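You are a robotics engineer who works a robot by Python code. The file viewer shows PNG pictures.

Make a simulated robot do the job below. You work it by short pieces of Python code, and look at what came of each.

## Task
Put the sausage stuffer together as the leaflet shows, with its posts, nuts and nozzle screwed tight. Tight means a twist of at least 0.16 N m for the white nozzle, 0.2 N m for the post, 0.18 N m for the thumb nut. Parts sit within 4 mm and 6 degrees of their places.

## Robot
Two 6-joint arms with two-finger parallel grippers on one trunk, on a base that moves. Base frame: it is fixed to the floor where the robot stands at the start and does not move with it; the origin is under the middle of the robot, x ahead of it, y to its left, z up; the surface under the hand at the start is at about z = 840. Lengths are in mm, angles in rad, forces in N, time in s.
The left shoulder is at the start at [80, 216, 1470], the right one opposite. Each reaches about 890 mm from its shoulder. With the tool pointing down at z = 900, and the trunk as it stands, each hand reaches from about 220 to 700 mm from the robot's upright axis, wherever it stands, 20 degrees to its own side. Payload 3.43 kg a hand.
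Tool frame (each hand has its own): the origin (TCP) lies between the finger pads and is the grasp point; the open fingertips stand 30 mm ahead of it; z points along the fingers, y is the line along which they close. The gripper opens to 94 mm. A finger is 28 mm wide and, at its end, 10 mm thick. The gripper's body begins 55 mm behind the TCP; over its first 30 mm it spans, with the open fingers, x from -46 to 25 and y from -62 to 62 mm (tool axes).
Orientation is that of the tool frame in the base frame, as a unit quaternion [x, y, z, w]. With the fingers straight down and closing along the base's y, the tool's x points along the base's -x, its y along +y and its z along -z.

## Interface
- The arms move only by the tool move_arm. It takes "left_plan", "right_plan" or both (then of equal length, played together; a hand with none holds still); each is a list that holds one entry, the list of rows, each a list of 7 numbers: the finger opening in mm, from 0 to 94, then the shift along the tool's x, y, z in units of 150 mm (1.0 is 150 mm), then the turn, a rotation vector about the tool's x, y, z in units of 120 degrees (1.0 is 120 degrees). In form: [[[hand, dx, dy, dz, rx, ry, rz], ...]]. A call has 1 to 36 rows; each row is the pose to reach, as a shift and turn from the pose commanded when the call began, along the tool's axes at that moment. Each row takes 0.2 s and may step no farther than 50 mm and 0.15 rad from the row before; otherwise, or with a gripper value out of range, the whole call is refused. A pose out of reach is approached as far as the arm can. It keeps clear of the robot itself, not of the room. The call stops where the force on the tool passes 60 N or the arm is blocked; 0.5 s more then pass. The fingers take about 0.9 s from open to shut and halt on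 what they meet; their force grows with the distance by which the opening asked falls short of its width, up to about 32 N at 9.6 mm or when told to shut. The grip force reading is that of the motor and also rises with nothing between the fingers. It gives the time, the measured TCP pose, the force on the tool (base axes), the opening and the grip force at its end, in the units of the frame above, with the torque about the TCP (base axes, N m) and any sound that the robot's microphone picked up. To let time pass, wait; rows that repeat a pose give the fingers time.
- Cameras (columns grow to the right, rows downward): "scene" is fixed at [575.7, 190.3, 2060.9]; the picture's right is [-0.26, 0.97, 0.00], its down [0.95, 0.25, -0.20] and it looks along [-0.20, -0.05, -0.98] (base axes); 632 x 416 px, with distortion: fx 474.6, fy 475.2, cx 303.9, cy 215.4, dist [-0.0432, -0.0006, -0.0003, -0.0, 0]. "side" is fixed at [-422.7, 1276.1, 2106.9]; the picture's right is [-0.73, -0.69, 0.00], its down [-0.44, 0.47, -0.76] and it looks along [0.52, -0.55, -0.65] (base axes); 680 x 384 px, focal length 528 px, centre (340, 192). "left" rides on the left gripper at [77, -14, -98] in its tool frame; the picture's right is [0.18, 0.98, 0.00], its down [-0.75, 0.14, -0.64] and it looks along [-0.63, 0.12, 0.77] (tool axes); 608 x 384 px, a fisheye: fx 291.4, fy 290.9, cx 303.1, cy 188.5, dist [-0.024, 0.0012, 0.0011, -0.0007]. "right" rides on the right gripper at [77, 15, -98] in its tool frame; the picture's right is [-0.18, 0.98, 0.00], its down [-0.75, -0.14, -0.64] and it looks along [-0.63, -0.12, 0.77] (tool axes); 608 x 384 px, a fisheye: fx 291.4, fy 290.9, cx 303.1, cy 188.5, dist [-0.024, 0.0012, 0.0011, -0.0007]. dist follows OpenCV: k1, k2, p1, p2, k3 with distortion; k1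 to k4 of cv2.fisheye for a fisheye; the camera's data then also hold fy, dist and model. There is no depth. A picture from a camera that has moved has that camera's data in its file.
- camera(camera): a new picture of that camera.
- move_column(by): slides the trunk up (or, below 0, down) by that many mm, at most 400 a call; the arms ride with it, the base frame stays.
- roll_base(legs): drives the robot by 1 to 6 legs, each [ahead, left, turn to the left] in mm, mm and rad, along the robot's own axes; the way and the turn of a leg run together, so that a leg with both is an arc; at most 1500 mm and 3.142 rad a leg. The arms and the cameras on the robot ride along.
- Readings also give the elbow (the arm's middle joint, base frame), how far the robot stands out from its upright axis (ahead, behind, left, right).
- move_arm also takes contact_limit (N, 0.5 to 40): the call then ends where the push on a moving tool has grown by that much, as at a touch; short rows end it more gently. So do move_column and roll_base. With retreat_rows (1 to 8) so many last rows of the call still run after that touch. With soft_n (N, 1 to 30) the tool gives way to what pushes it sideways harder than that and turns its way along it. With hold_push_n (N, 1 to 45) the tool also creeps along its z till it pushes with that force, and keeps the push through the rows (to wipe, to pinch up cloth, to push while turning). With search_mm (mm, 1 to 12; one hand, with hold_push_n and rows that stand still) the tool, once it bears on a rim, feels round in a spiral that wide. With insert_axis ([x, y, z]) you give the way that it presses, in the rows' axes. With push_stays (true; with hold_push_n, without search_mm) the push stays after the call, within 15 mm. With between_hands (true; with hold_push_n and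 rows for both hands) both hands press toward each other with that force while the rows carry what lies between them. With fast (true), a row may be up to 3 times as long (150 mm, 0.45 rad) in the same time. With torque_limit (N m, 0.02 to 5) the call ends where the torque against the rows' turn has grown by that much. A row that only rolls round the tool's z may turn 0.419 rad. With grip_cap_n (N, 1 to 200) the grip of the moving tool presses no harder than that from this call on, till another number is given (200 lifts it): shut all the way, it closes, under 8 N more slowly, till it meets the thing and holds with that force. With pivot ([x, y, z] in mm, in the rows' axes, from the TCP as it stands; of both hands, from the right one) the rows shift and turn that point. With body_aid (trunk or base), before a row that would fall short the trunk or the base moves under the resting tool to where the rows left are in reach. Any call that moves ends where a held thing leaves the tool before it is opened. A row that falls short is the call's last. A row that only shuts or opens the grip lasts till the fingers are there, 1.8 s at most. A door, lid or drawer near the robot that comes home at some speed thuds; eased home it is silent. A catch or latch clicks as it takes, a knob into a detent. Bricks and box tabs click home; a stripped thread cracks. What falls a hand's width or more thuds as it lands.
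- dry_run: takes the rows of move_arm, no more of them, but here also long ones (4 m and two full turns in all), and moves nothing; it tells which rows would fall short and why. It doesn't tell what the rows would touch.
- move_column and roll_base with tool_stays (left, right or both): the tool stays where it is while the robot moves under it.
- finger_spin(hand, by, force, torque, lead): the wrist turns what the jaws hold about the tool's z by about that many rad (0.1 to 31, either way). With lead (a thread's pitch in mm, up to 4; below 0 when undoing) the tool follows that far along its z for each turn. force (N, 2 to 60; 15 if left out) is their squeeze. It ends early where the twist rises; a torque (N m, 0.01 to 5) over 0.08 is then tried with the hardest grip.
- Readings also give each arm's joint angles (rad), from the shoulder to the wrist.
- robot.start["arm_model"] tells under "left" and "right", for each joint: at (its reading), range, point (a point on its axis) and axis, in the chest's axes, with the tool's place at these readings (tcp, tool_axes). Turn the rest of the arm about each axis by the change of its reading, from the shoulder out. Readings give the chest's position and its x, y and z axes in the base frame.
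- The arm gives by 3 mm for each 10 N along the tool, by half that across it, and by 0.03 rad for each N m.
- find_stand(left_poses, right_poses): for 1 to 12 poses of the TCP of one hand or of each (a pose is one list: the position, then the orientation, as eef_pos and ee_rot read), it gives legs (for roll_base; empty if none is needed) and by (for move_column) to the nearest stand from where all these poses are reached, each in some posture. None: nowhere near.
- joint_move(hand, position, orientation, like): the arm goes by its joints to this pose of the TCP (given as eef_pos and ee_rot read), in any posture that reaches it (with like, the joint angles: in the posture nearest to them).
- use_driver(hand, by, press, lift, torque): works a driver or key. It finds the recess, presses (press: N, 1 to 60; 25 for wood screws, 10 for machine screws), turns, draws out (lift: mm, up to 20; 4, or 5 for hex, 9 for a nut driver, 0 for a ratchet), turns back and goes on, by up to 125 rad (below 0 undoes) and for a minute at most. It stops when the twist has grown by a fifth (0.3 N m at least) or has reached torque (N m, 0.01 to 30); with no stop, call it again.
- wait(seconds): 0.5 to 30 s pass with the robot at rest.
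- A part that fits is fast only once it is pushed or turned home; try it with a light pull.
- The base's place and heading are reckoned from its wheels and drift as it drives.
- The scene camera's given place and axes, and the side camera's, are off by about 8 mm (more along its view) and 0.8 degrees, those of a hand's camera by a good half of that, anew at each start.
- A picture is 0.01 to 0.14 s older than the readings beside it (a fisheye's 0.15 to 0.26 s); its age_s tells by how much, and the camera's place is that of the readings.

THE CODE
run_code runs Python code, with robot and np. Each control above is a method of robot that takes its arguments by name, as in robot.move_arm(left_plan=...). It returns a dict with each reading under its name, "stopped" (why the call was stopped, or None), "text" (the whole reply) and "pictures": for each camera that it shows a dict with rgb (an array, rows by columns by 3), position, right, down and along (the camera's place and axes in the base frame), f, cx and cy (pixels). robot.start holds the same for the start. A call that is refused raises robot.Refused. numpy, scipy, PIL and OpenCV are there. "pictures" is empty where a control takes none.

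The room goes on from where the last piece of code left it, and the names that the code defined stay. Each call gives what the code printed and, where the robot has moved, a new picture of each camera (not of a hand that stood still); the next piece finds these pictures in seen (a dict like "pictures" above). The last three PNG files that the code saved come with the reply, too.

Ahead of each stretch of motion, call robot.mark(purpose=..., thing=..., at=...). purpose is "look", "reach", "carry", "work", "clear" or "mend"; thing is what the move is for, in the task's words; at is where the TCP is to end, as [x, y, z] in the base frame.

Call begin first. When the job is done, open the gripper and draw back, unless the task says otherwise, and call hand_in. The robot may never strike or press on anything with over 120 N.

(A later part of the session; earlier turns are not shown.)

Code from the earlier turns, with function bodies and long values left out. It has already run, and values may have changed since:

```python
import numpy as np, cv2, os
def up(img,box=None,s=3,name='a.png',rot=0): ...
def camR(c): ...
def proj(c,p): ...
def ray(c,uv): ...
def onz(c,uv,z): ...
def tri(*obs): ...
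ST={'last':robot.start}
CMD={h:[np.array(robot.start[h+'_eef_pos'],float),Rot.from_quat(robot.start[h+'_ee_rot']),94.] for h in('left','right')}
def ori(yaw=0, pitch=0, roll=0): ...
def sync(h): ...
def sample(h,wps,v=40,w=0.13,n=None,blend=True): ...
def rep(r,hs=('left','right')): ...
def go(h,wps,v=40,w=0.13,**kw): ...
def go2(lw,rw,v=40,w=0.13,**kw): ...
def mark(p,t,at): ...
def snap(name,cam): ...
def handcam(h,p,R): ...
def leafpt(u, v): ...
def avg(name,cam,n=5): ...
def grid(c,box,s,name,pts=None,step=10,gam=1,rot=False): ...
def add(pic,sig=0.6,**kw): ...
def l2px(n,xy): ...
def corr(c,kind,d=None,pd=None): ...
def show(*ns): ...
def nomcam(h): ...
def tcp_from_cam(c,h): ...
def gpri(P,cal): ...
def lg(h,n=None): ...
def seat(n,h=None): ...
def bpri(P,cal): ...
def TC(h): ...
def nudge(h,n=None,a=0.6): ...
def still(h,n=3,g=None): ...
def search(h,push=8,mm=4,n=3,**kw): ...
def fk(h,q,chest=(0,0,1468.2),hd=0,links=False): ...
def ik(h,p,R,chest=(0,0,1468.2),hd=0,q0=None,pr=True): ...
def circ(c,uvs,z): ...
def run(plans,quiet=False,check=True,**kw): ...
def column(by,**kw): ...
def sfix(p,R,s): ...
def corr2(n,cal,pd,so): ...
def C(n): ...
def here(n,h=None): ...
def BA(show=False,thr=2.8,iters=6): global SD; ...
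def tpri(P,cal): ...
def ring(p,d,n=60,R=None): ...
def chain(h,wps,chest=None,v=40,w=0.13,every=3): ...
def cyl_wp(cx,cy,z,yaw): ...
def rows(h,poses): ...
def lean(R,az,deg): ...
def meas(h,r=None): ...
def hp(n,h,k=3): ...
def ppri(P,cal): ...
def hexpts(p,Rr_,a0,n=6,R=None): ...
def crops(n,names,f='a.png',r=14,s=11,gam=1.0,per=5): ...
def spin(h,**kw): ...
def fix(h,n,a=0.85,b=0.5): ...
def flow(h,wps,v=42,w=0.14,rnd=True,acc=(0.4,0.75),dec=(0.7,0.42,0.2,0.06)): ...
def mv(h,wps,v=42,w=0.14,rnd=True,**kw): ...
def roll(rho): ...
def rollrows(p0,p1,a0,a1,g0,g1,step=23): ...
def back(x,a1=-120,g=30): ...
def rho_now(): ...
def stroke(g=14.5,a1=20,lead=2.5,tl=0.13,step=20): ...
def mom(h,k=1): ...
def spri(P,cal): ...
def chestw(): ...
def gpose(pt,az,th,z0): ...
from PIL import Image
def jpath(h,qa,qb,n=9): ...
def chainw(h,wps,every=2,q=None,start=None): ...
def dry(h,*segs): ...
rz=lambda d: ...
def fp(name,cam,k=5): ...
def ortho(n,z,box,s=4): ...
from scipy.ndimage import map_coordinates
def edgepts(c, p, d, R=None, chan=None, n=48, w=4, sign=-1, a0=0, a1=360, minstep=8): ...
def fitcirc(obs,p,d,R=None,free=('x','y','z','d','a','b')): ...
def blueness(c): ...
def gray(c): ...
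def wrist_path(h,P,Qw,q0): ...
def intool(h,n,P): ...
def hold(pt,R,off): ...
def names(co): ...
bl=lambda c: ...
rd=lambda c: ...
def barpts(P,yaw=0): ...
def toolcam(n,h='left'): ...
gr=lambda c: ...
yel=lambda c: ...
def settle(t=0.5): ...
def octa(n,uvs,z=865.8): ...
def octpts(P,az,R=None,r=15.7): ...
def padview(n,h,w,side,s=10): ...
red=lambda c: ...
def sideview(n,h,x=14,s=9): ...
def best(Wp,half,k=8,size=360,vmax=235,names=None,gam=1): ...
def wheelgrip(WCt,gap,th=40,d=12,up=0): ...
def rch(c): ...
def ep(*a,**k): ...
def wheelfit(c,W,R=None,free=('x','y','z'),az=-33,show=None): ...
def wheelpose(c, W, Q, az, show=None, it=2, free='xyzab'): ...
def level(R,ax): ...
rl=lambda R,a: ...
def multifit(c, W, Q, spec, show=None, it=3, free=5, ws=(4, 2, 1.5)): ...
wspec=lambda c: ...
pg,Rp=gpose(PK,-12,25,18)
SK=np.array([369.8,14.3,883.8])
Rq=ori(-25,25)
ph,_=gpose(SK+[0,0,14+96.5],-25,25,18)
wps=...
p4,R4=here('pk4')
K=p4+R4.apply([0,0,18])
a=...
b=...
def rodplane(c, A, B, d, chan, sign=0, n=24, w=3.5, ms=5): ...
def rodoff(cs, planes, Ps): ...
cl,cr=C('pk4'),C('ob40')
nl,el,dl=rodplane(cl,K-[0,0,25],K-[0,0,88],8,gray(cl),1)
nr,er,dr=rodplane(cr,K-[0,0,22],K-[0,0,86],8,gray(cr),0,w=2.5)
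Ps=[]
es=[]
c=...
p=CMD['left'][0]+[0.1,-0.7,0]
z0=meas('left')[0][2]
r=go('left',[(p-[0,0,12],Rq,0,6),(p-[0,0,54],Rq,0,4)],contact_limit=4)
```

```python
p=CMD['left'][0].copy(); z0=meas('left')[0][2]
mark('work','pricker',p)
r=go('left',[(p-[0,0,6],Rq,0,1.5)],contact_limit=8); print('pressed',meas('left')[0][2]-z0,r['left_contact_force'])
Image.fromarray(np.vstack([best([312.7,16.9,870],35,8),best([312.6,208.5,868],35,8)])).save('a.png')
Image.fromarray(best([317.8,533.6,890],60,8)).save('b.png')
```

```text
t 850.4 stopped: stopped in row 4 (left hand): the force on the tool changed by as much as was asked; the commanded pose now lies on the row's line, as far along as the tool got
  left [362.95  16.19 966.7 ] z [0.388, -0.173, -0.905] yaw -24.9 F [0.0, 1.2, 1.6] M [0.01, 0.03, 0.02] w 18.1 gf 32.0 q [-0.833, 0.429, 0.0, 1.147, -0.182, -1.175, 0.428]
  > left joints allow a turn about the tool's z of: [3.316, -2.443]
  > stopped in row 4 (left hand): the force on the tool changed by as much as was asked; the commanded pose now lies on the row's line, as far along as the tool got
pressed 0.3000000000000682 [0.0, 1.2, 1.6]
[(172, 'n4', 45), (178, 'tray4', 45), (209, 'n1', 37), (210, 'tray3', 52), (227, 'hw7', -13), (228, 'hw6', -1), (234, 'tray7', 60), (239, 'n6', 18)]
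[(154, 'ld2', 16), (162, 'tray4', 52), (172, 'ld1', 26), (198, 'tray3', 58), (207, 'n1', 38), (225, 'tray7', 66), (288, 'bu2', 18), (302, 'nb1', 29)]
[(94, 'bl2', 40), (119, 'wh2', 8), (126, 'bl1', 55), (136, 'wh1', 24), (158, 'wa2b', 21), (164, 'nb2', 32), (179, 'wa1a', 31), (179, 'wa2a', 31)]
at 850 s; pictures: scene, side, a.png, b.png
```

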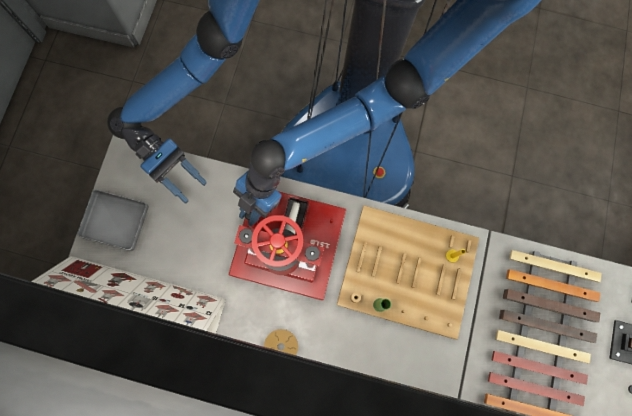

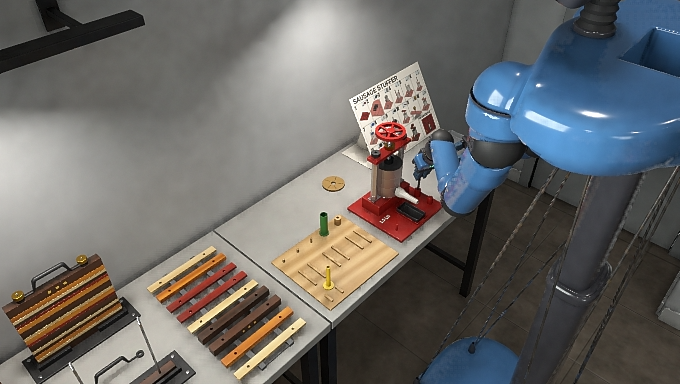

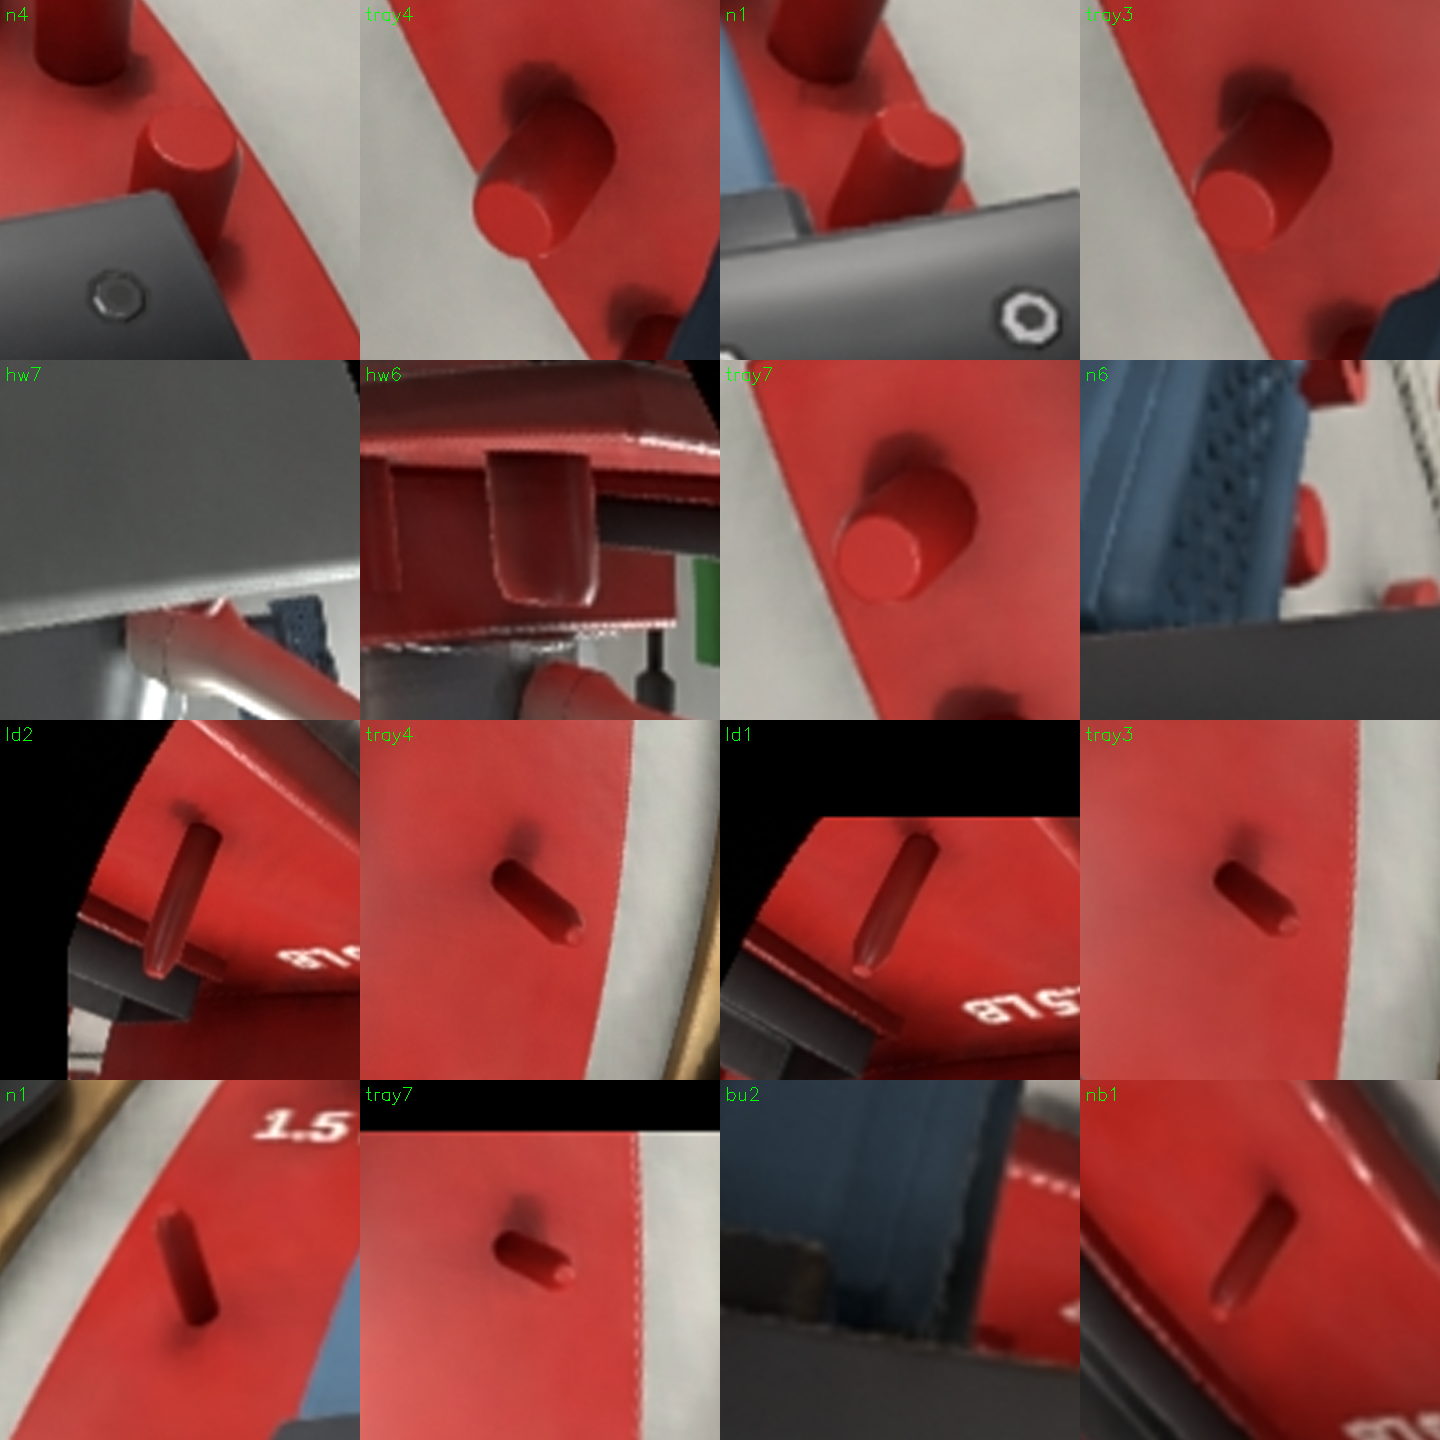

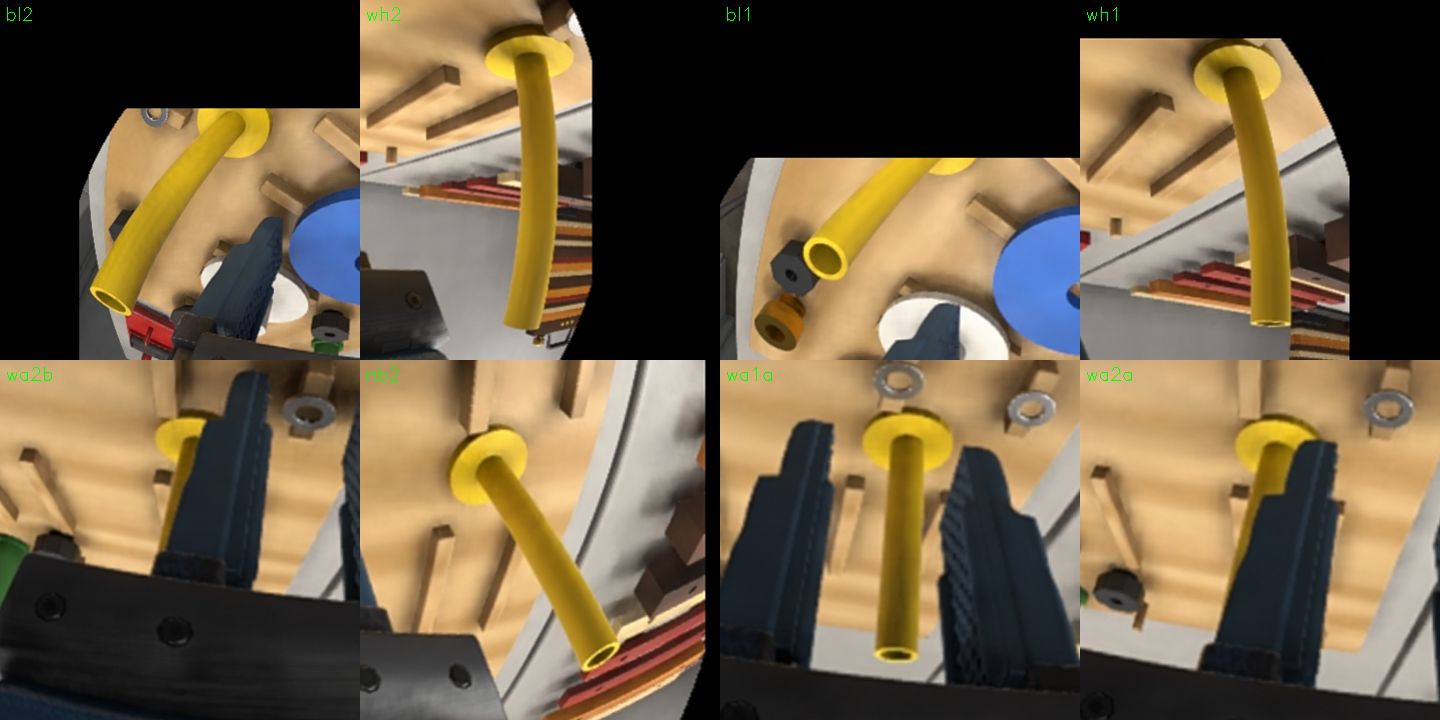

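```python
p=CMD['left'][0].copy(); zq=Rq.apply([0,0,1])
GT=np.array([486.6,379.2,932.2]); pg,Rp=gpose(GT-[0,0,7],-8,25,21); zp=Rp.apply([0,0,1])
mark('clear','pricker',p-zq*45)
pl=[(p,Rq,30),(p,Rq,42),(p-zq*3,Rq,46)]
old=CMD['left']; CMD['left']=list(pl[-1])
pl2=flow('left',[(p-zq*45,Rq,46,18),([335,100,1040],ori(-22,25),46),([345,225,1040],ori(-16,25),46),(pg-zp*62+[0,-8,8],Rp,46),(pg,Rp,46,18)],v=38); CMD['left']=old
r=run({'left':pl+pl2[:4]},True)
mark('reach','green nozzle',pg)
r=run({'left':pl2[4:]}); settle()
hp('gn1','left'); hp('ob42','right'); lg('left','gn1'); c=C('gn1')
e=ep(c,GT,22,chan=c['rgb'][...,1].astype(float),w=3,sign=1,n=40,minstep=8); G1,d1,_=fitcirc([(c,e)],GT,22,free=('x','y','d')); print(intool('left','gn1',G1))
a=grid(c,(250,20,360,200),5,None,pts=np.vstack([e,proj(c,ring([486.6,379.2,846],34,40))]),gam=0.7)
Image.fromarray(np.hstack([a,grid(C('ob42'),(220,20,320,140),7.5,None,gam=0.7)])).save('a.png')
```

```text
t 856.4 stopped: None
  left [477.58 380.63 940.5 ] z [0.418, -0.063, -0.906] yaw -7.8 F [0.2, 0.4, 0.5] M [0.0, 0.01, 0.01] w 46.1 gf 0.0 q [-0.068, 0.267, 0.0, 1.311, 0.042, -1.141, -0.084]
  > left joints allow a turn about the tool's z of: [2.793, -2.967]
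read-cmd / cam-cmd [-0.23  0.1  -3.53] [-0.33  0.01  0.06] [-0.56  1.05 -3.24] [-0.33 -0.03  0.01]
{'x': 488.81, 'y': 378.85, 'z': 932.2, 'd': 22.62, 'a': 0.0, 'b': 0.0} rms 0.17 n 36
[-6.97 -0.95 12.98]
at 857 s; pictures: scene, left, side, a.png
```

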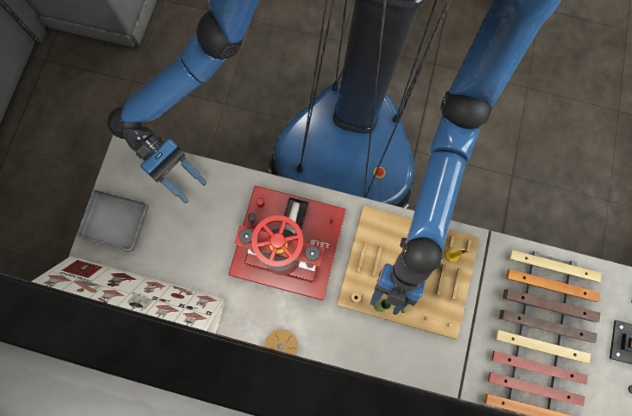

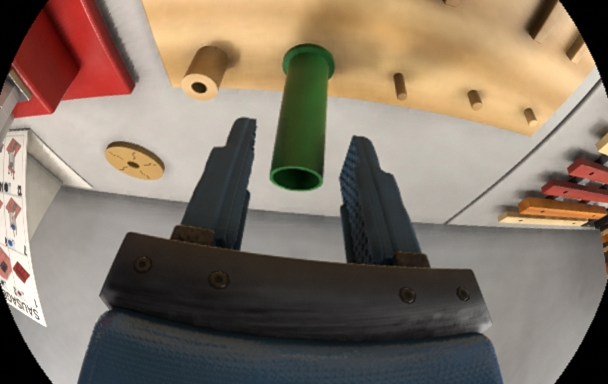

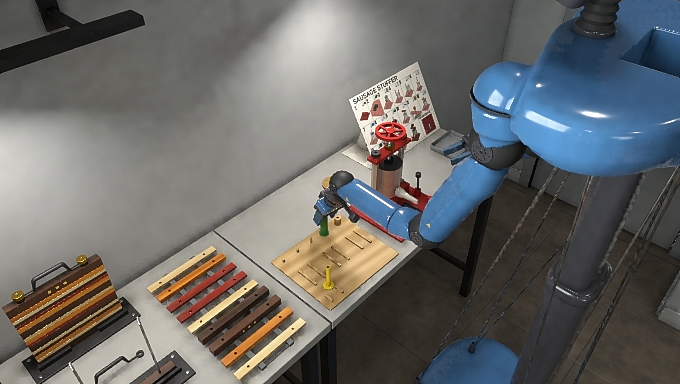

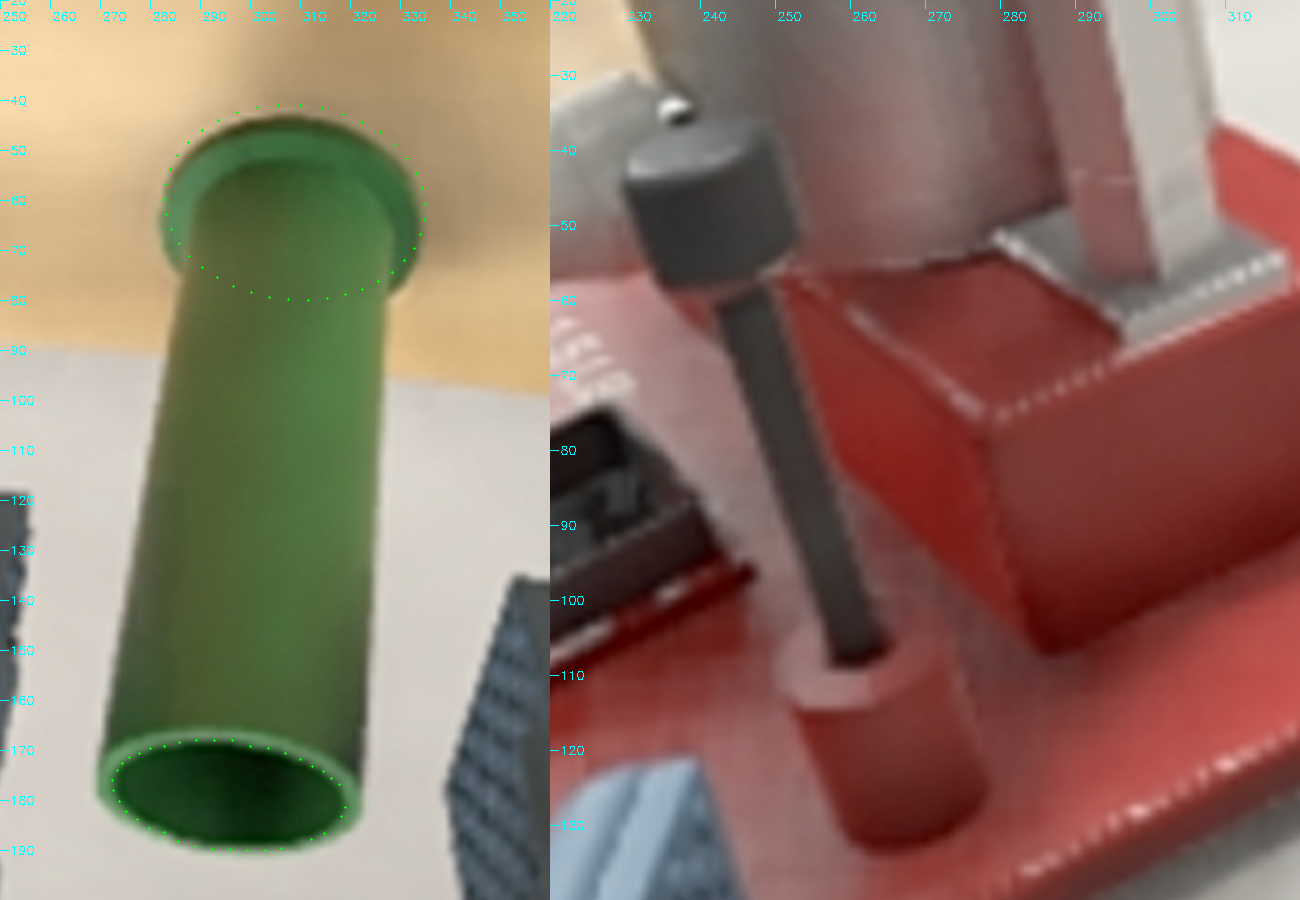

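```python
p=CMD['left'][0]+[1.2,-0.9,2.0]
mark('reach','green nozzle',p)
r=run({'left':[(p,Rp,38),(p,Rp,30),(p,Rp,0),(p,Rp,0),(p,Rp,0)]})
assert 21<r['left_grip_width']<28
pm,Rm=meas('left'); GO=Rm.inv().apply(np.array([487.6,379.2,845.7])-pm); print(GO)
nudge('left',None,0.6); p=CMD['left'][0].copy()
PG=np.array([312.7,17.3,880.8])
ph,_=hold(PG+[0,0,14],Rq,GO)
wps=[(p+[0,0,25],Rp,0,12),([425,325,1020],ori(-13,25),0,30),([335,200,1062],ori(-19,25),0),([310,85,1060],Rq,0),(ph+[0,5,32],Rq,0,26),(ph,Rq,0,14)]
mark('carry','green nozzle',ph)
mv('left',wps,v=34); settle()
hp('gn2','left'); hp('ob43','right'); fp('S43','scene'); lg('left','gn2')
cl=C('gn2'); p4,R4=here('gn2'); K=p4+R4.apply(GO); cr=C('ob43')
pp_=lambda c:np.vstack([proj(c,ring(PG,16.5,30)),proj(c,ring(PG-[0,0,26],20.5,30)),proj(c,ring(K,34,30)),proj(c,[K+[0,0,k] for k in np.arange(0,87,6)])])
Image.fromarray(np.hstack([grid(cl,(250,0,360,200),4.5,None,pts=pp_(cl),gam=0.7),grid(cr,(155,40,255,160),7.5,None,pts=pp_(cr),gam=0.7)])).save('a.png')
```

```text
t 858.5 stopped: None
  left [477.89 378.53 943.6 ] z [0.418, -0.064, -0.906] yaw -7.9 F [0.3, 0.5, 0.0] M [0.0, 0.03, 0.0] w 24.4 gf 31.9 q [-0.072, 0.271, 0.0, 1.311, 0.04, -1.145, -0.08]
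  > left_mean force: [-0.05, -0.08, 0.4]
  > right_mean force: [0.08, 0.0, 0.23]
  > left joints allow a turn about the tool's z of: [2.793, -2.967]
[32.78  2.56 92.72]
t 863.0 stopped: None
  left [302.74  19.27 992.8 ] z [0.383, -0.178, -0.907] yaw -25.0 F [0.2, 0.0, 0.1] M [-0.03, -0.03, -0.01] w 24.4 gf 32.4 q [-0.922, 0.298, 0.0, 1.428, -0.201, -1.34, 0.487]
  > left joints allow a turn about the tool's z of: [3.491, -2.443]
read-cmd / cam-cmd [-1.29  0.38  0.41] [0.01 0.03 0.04] [-0.44  0.04 -0.61] [-0.   -0.03 -0.03]
at 864 s; pictures: scene, left, side, a.png
```

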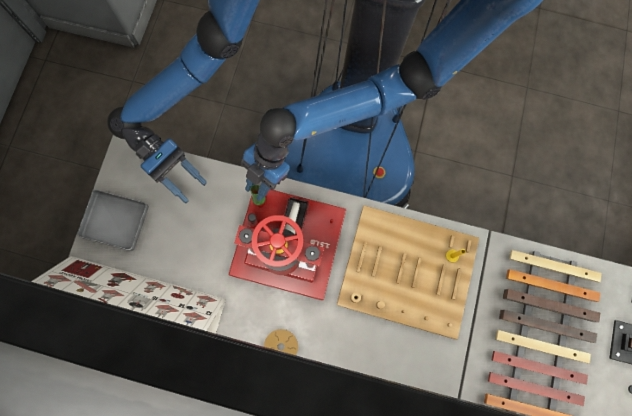

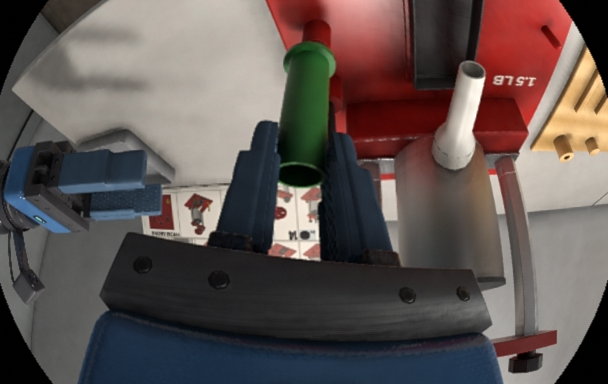

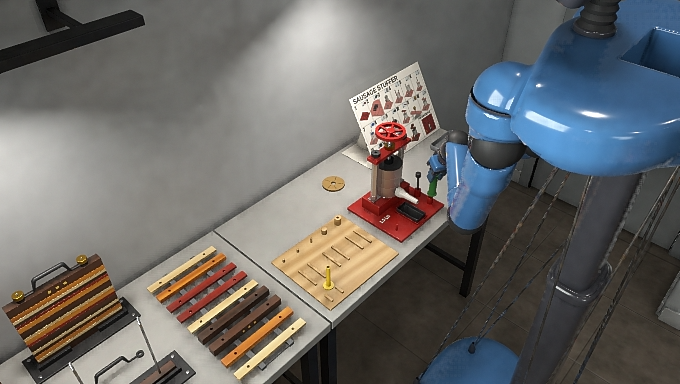

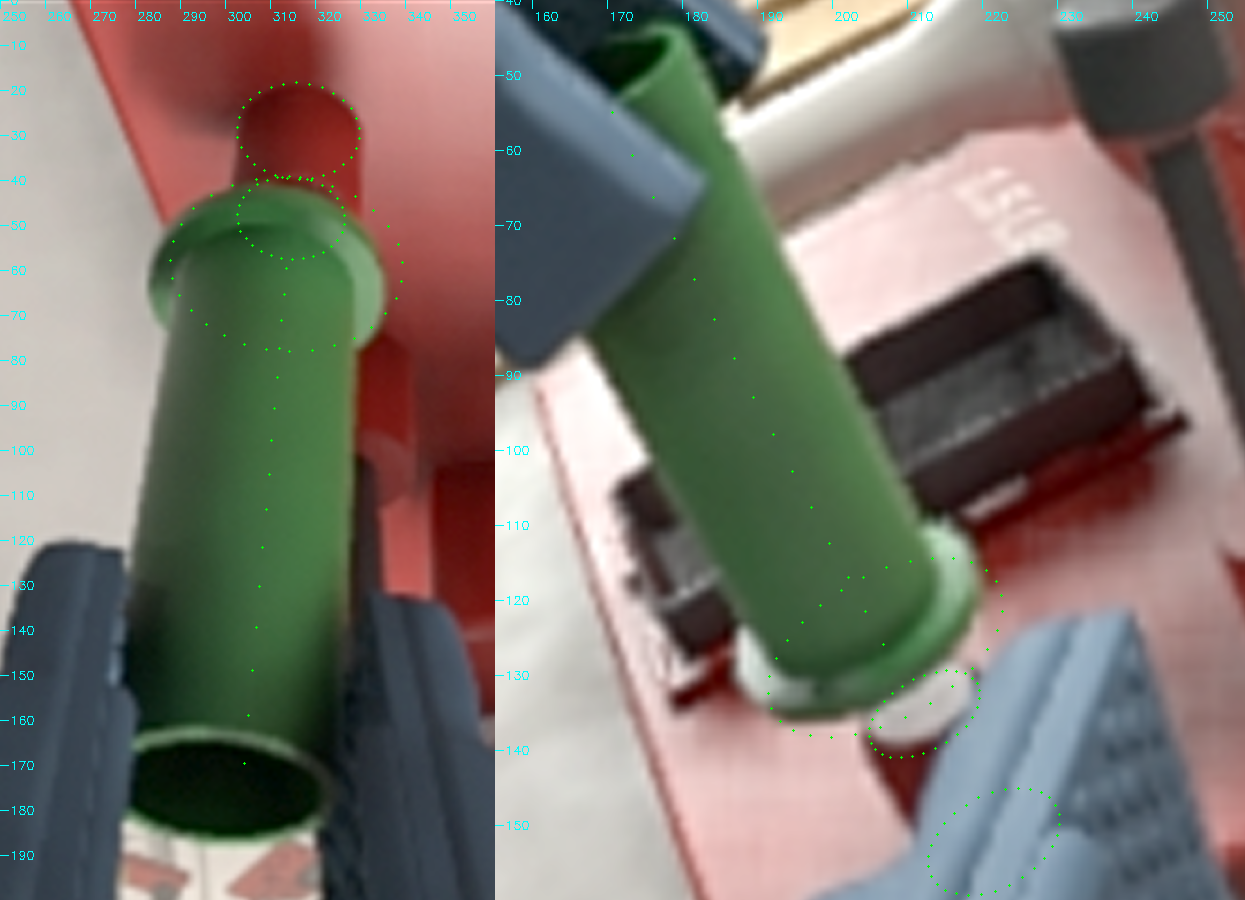

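```python
def grn(c):
    x=c['rgb'].astype(float); return x[...,1]-0.5*(x[...,0]+x[...,2])
K2=K+R4.apply([0,-2.3,0])+[-1.5,0,0]
nl,el,dl=rodplane(cl,K2+[0,0,18],K2+[0,0,62],25.6,gray(cl),0,ms=3); nr,er,dr=rodplane(cr,K2+[0,0,14],K2+[0,0,58],25.6,grn(cr),-1,w=3,ms=3); print(dl,dr,len(el),len(er))
e1=ep(cl,PG-[0,0,26.2],20.5,chan=rd(cl),w=2.2,sign=1,n=30,minstep=4,a0=70,a1=250); P1=fitcirc([(cl,e1)],PG-[0,0,26.2],20.5,free=('x','y'))[0]
e2=ep(cr,PG,16.5,chan=gray(cr),w=2.2,sign=-1,n=30,minstep=8,a0=170,a1=400); P2=fitcirc([(cr,e2)],PG,16,free=('x','y'))[0]
print(rodoff([cl,cr],[nl,nr],[P1+[0,0,40],P2+[0,0,14]]))
Image.fromarray(np.hstack([grid(cl,(250,0,360,200),4.5,None,pts=np.vstack([el,e1]),gam=0.7),grid(cr,(155,40,255,160),7.5,None,pts=np.vstack([er,e2]),gam=0.7)])).save('a.png')
```

```text
25.78489304074992 25.197545750506517 40 24
{'x': 313.22, 'y': 17.58, 'z': 854.6, 'd': 20.5, 'a': 0.0, 'b': 0.0} rms 0.09 n 30
{'x': 312.78, 'y': 20.39, 'z': 880.8, 'd': 16.0, 'a': 0.0, 'b': 0.0} rms 0.15 n 19
(array([-1.82, -2.41]), array([-0.6 , -0.08]))
at 864 s; pictures: a.png
```

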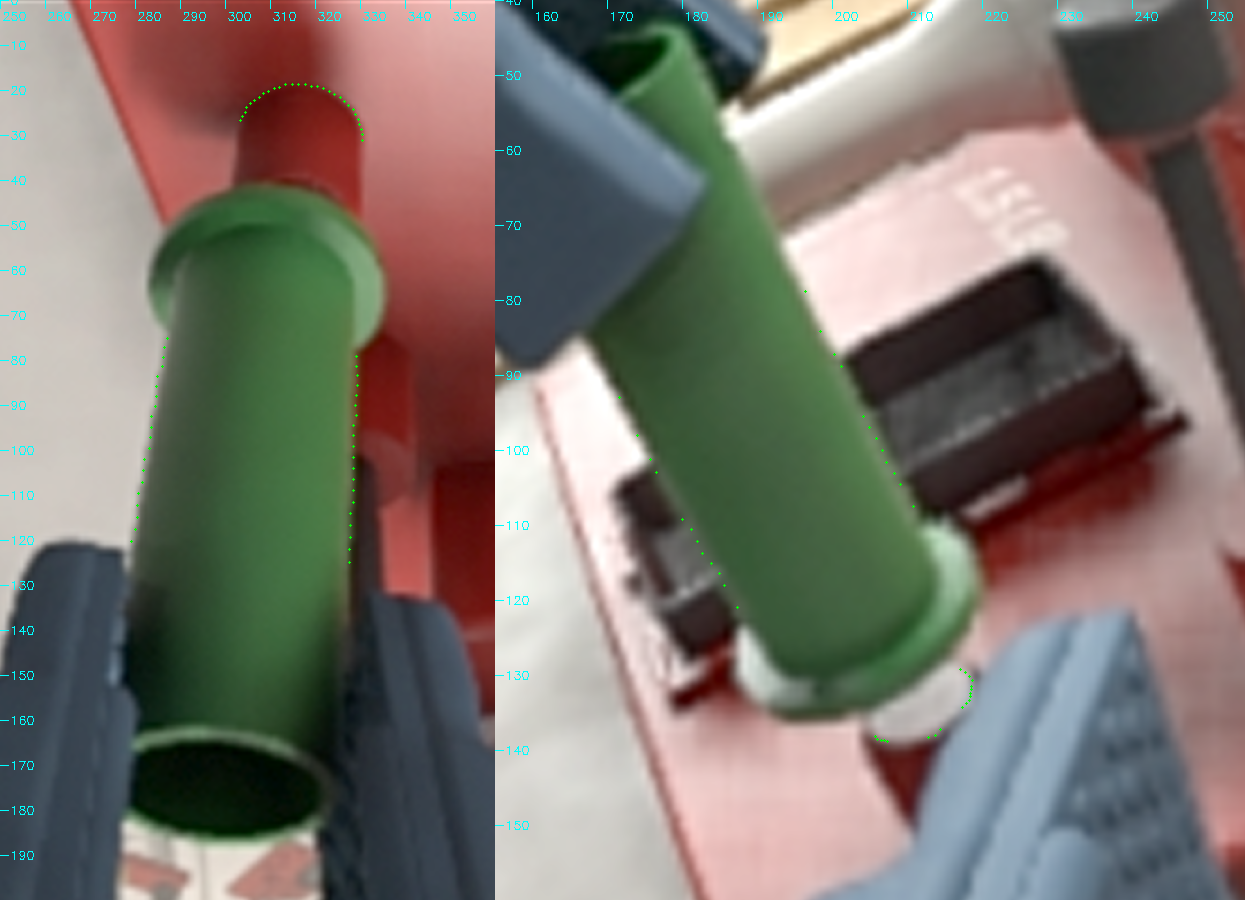

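```python
p=CMD['left'][0]+[1.4,2.4,0]; z0=meas('left')[0][2]
mark('carry','green nozzle',p-[0,0,40])
r=go('left',[(p-[0,0,8],Rq,0,4),(p-[0,0,48],Rq,0,4)],contact_limit=6); settle()
print('down',z0-meas('left')[0][2],ST['last']['left_mean force'],meas('left')[0])
hp('gn3','left'); hp('ob44','right'); cl,cr=C('gn3'),C('ob44')
Image.fromarray(np.hstack([grid(cl,(250,0,360,200),4.5,None,pts=proj(cl,ring([313.2,17.5,854.6],34,40)),gam=0.7),grid(cr,(155,60,255,180),7.5,None,pts=proj(cr,ring([312.8,20.4,854.6],34,40)),gam=0.7)])).save('a.png')
```

```text
t 866.7 stopped: stopped in row 13 (left hand): the force on the tool changed by as much as was asked; the commanded pose now lies on the row's line, as far along as the tool got
  left [305.54  21.37 951.  ] z [0.379, -0.175, -0.908] yaw -24.9 F [-0.5, 1.7, 0.6] M [0.06, 0.05, 0.01] w 24.4 gf 31.7 q [-0.913, 0.304, 0.0, 1.29, -0.204, -1.211, 0.504]
  > left joints allow a turn about the tool's z of: [3.491, -2.443]
  > stopped in row 13 (left hand): the force on the tool changed by as much as was asked; the commanded pose now lies on the row's line, as far along as the tool got
down 42.10000000000002 [-0.38, 0.4, 1.37] [305.44  21.37 951.  ]
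at 867 s; pictures: scene, left, side, a.png
```

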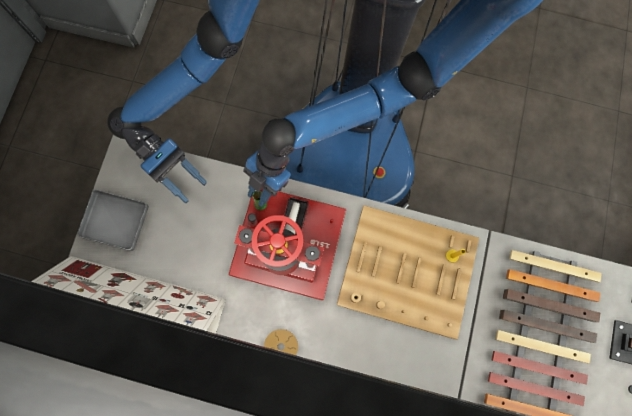

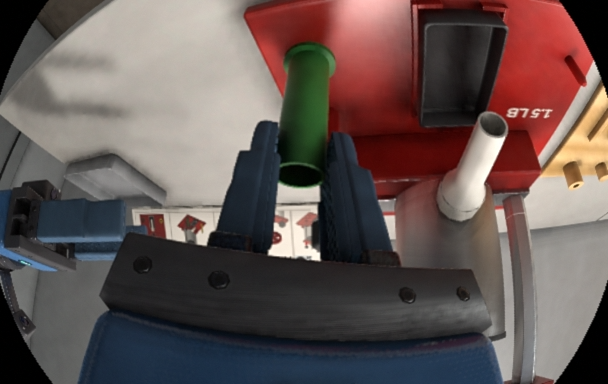

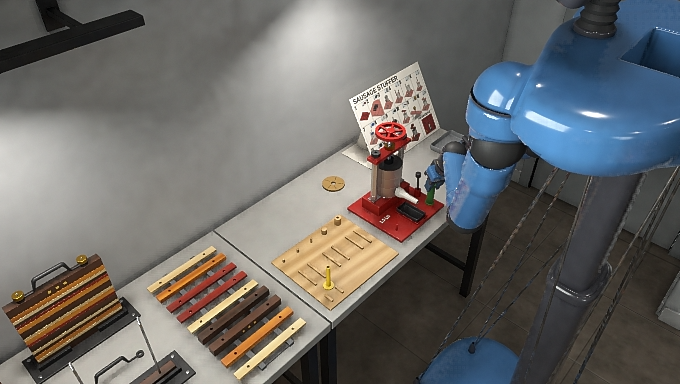

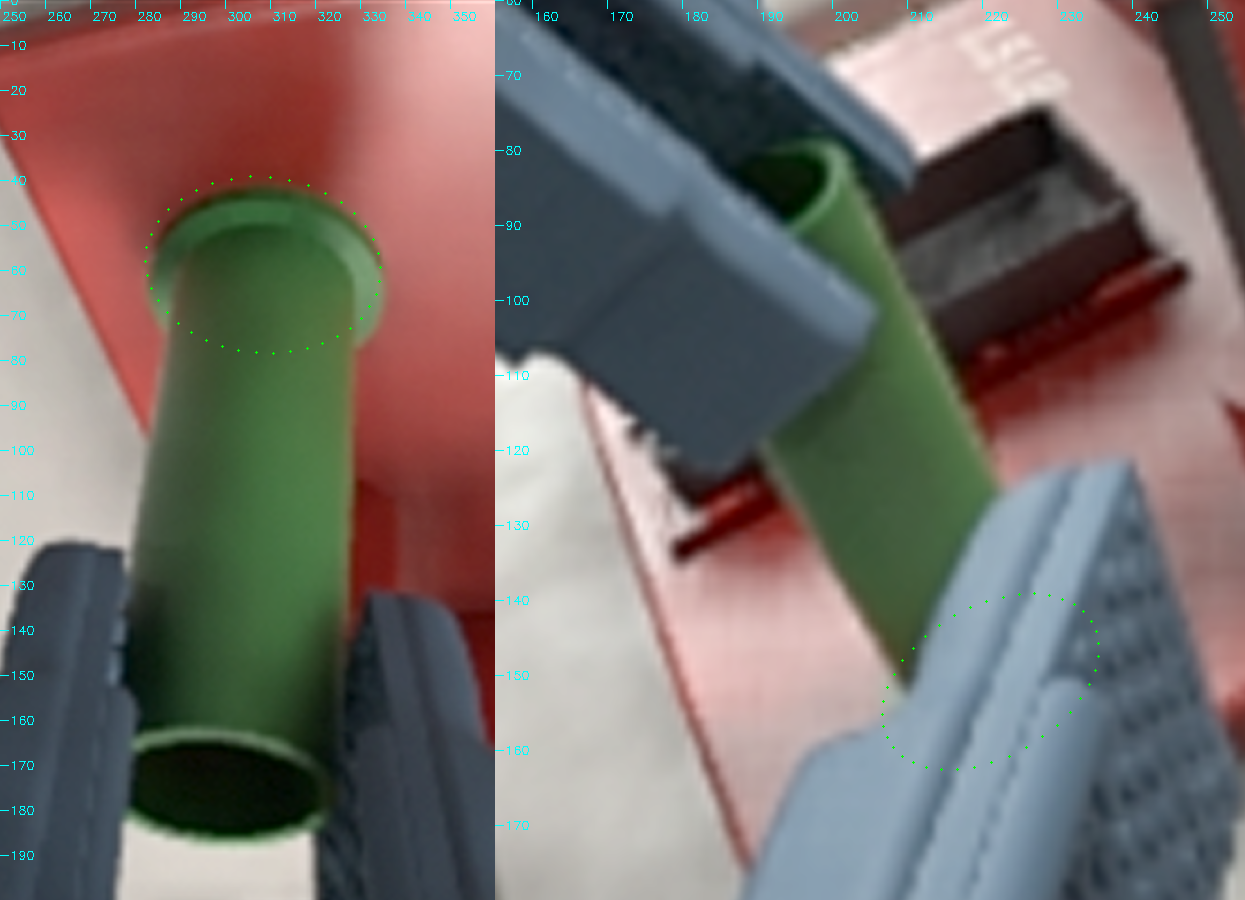

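```python
p=CMD['left'][0].copy(); zq=Rq.apply([0,0,1])
YT=np.array([317.8,533.6,932.5]); pg,Rp=gpose(YT-[0,0,8],8,25,20); zp=Rp.apply([0,0,1])
pl=[(p,Rq,36),(p,Rq,46),(p-zq*3,Rq,46)]
old=CMD['left']; CMD['left']=list(pl[-1])
wps=[(p-zq*45,Rq,46,18),([295,130,1015],ori(-20,25),46),([290,420,1015],ori(0,25),40),(pg-zp*52+[0,-6,4],Rp,36),(pg,Rp,36,18)]
pl2=flow('left',wps,v=42); chainw('left',wps,4); CMD['left']=old
d=robot.dry_run(left_plan=[rows('left',pl+pl2)]); print(d['text'][:300],len(pl+pl2))
assert 'every row is in reach' in d['text']
mark('clear','green nozzle',p-zq*45)
r=run({'left':pl+pl2[:4]},True)
mark('reach','yellow nozzle',pg)
r=run({'left':pl2[4:]}); settle()
hp('yn1','left'); hp('ob45','right'); lg('left','yn1'); c=C('yn1')
pts=np.vstack([proj(c,ring(YT,13,30)),proj(c,ring(YT*[1,1,0]+[0,0,845.7],34,40))])
a=grid(c,(250,20,360,200),5,None,pts=pts,gam=0.8)
Image.fromarray(np.hstack([a,grid(C('ob45'),(160,20,300,180),900/160,None,gam=0.7)])).save('a.png')
```

```text
left [302.  23. 960.] q [-0.92  0.29  1.34 -0.21 -1.24  0.5 ] err 0.0 elbow [  28.  312. 1165.]
left [ 293.  102. 1008.] q [-0.83  0.11  1.72 -0.18 -1.44  0.43] err 0.0 elbow [  -4.  364. 1146.]
left [ 293.  267. 1015.] q [-0.49 -0.14  2.03 -0.12 -1.47  0.28] err 0.0 elbow [ -70.  428. 1138.]
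left [ 290.  433. 1012.] q [ 0.03 -0.25  2.11  0.01 -1.42 -0.02] err 0.0 elbow [-112.  419. 1142.]
left [300. 528. 965.] q [ 0.33 -0.19  1.91  0.09 -1.29 -0.2 ] err 0.0 elbow [ -87.  411. 1139.]
left [309. 532. 943.] q [ 0.33 -0.16  1.82  0.09 -1.23 -0.21] err 0.0 elbow [ -78.  414. 1139.]
every row is in reach 24
t 873.3 stopped: None
  left [309.26 533.38 939.9 ] z [0.416, 0.05, -0.908] yaw 8.1 F [0.6, 0.9, -0.2] M [-0.01, -0.01, -0.01] w 36.4 gf 0.0 q [0.34, -0.159, 0.0, 1.806, 0.101, -1.225, -0.218]
  > left joints allow a turn about the tool's z of: [2.793, -3.142]
read-cmd / cam-cmd [-0.37  0.76 -2.63] [-0.61  0.17  0.1 ] [-0.26  1.29 -4.52] [-0.46  0.04  0.04]
at 874 s; pictures: scene, left, side, a.png
```

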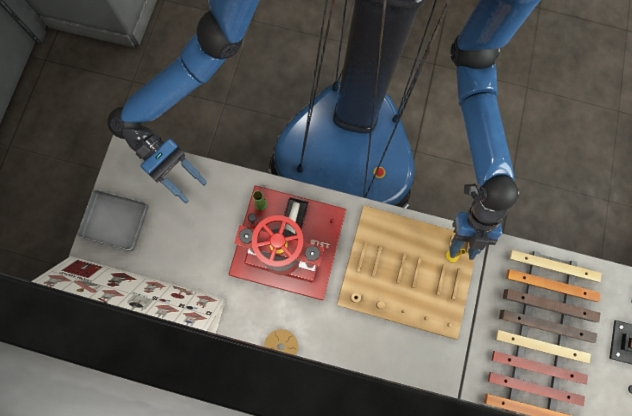

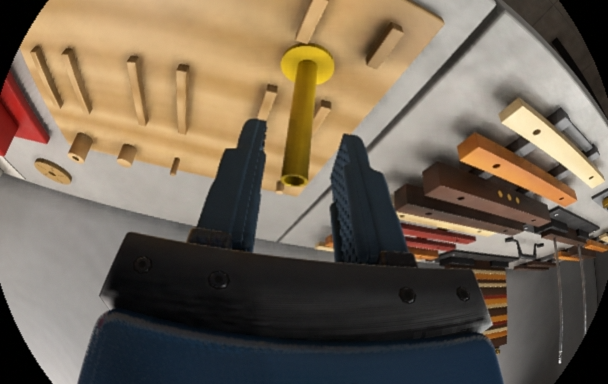

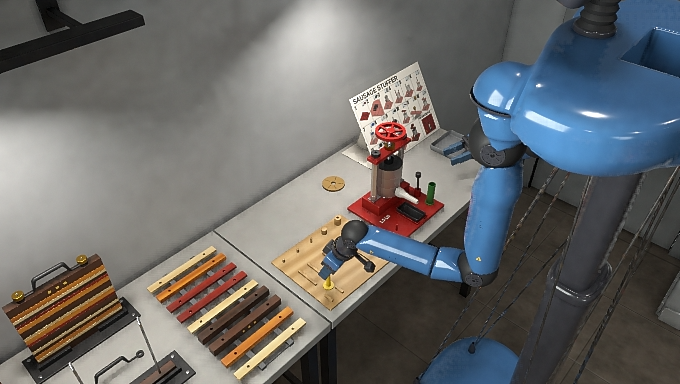

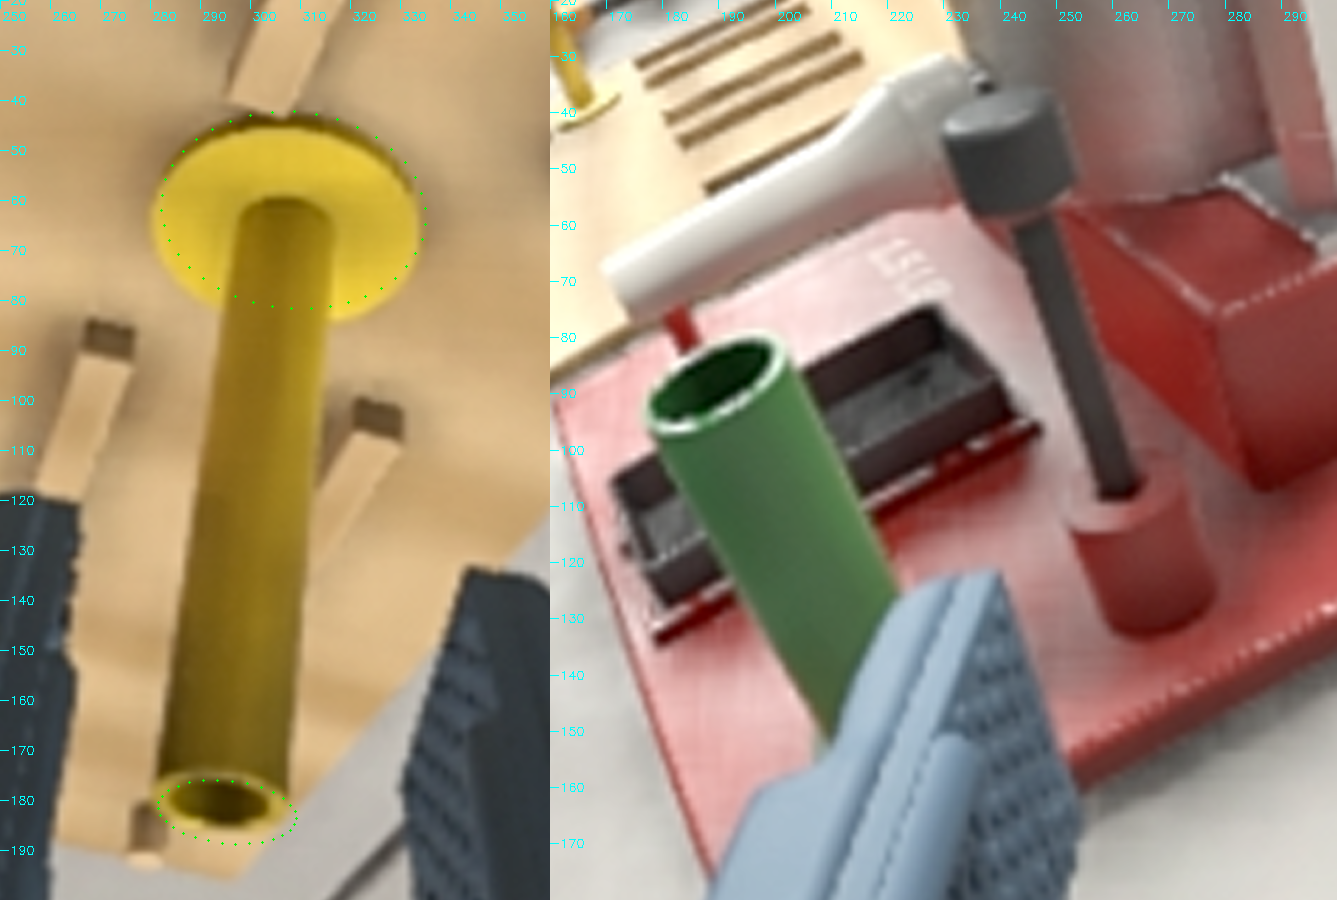

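```python
c=C('yn1'); ych=lambda c:c['rgb'][...,0].astype(float)*0.5+c['rgb'][...,1].astype(float)*0.5-c['rgb'][...,2].astype(float)
e=ep(c,[318,532.6,848.7],34,chan=ych(c),w=3,sign=-1,n=60,minstep=8,a0=50,a1=330)
Y0,dY,_=fitcirc([(c,e)],[318,532.6,848.7],34,free=('x','y','z')); Yt=intool('left','yn1',Y0); print(Yt,intool('left','yn1',Y0+[0,0,83.5]))
Ytop=intool('left','yn1',Y0+[0,0,83.5])
p=CMD['left'][0]+Rp.apply([0,Ytop[1],0])+[0.5,0,1.2]
mark('reach','yellow nozzle',p)
r=run({'left':[(p,Rp,28),(p,Rp,19),(p,Rp,0),(p,Rp,0),(p,Rp,0)]})
assert 8<r['left_grip_width']<15
hp('yn2','left'); c=C('yn2'); e=ep(c,Y0,34,chan=ych(c),w=4,sign=-1,n=60,minstep=8,a0=50,a1=330)
Y1,_,_=fitcirc([(c,e)],Y0,34,free=('x','y','z')); YO=intool('left','yn2',Y1); print(YO)
nudge('left',None,0.6); p=CMD['left'][0].copy()
PY=np.array([312.6,208.5,879.6]); Ry=ori(-20,25)
ph,_=hold(PY+[0,0,17],Ry,YO)
wps=[(p+[0,0,28],Rp,0,12),([305,450,1005],ori(0,25),0,30),(ph+[0,25,20],Ry,0),(ph,Ry,0,14)]
mark('carry','yellow nozzle',ph)
mv('left',wps,v=36); settle()
hp('yn3','left'); hp('ob46','right'); fp('S44','scene'); lg('left','yn3')
cl=C('yn3'); p4,R4=here('yn3'); K=p4+R4.apply(YO); cr=C('ob46')
pp_=lambda c:np.vstack([proj(c,ring(PY,4,12)),proj(c,ring(PY-[0,0,25],7.4,20)),proj(c,ring(K,34,30)),proj(c,[K+[0,0,k] for k in np.arange(0,85,6)])])
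Image.fromarray(np.hstack([grid(cl,(250,0,360,200),4.5,None,pts=pp_(cl),gam=0.7),grid(cr,(130,0,215,100),9,None,pts=pp_(cr),gam=0.9)])).save('a.png')
```

```text
{'x': 318.11, 'y': 532.99, 'z': 849.02, 'd': 34.0, 'a': 0.0, 'b': 0.0} rms 0.09 n 60
[29.57 -1.26 84.51] [-5.58 -1.92  8.77]
t 875.7 stopped: None
  left [309.77 531.48 941.1 ] z [0.416, 0.05, -0.908] yaw 8.1 F [0.5, 0.1, 1.5] M [0.0, -0.01, 0.01] w 11.2 gf 31.9 q [0.333, -0.159, 0.0, 1.808, 0.098, -1.227, -0.209]
  > left_mean force: [-0.02, 0.07, 0.51]
  > right_mean force: [-0.23, 0.18, -0.21]
  > left joints allow a turn about the tool's z of: [2.793, -3.142]
{'x': 320.06, 'y': 533.86, 'z': 848.93, 'd': 34.0, 'a': 0.0, 'b': 0.0} rms 0.16 n 60
[29.66 -0.25 87.32]
t 879.6 stopped: None
  left [301.54 212.26 987.8 ] z [0.402, -0.146, -0.904] yaw -20.1 F [-0.3, 0.4, 0.7] M [0.0, 0.01, 0.0] w 11.2 gf 32.2 q [-0.583, -0.07, 0.0, 1.866, -0.099, -1.363, 0.225]
  > left joints allow a turn about the tool's z of: [3.142, -2.793]
read-cmd / cam-cmd [-1.84  0.3  -0.57] [-0.07 -0.35 -0.07] [-1.43  1.49 -2.27] [-0.09 -0.44 -0.05]
at 880 s; pictures: scene, left, side, a.png
```

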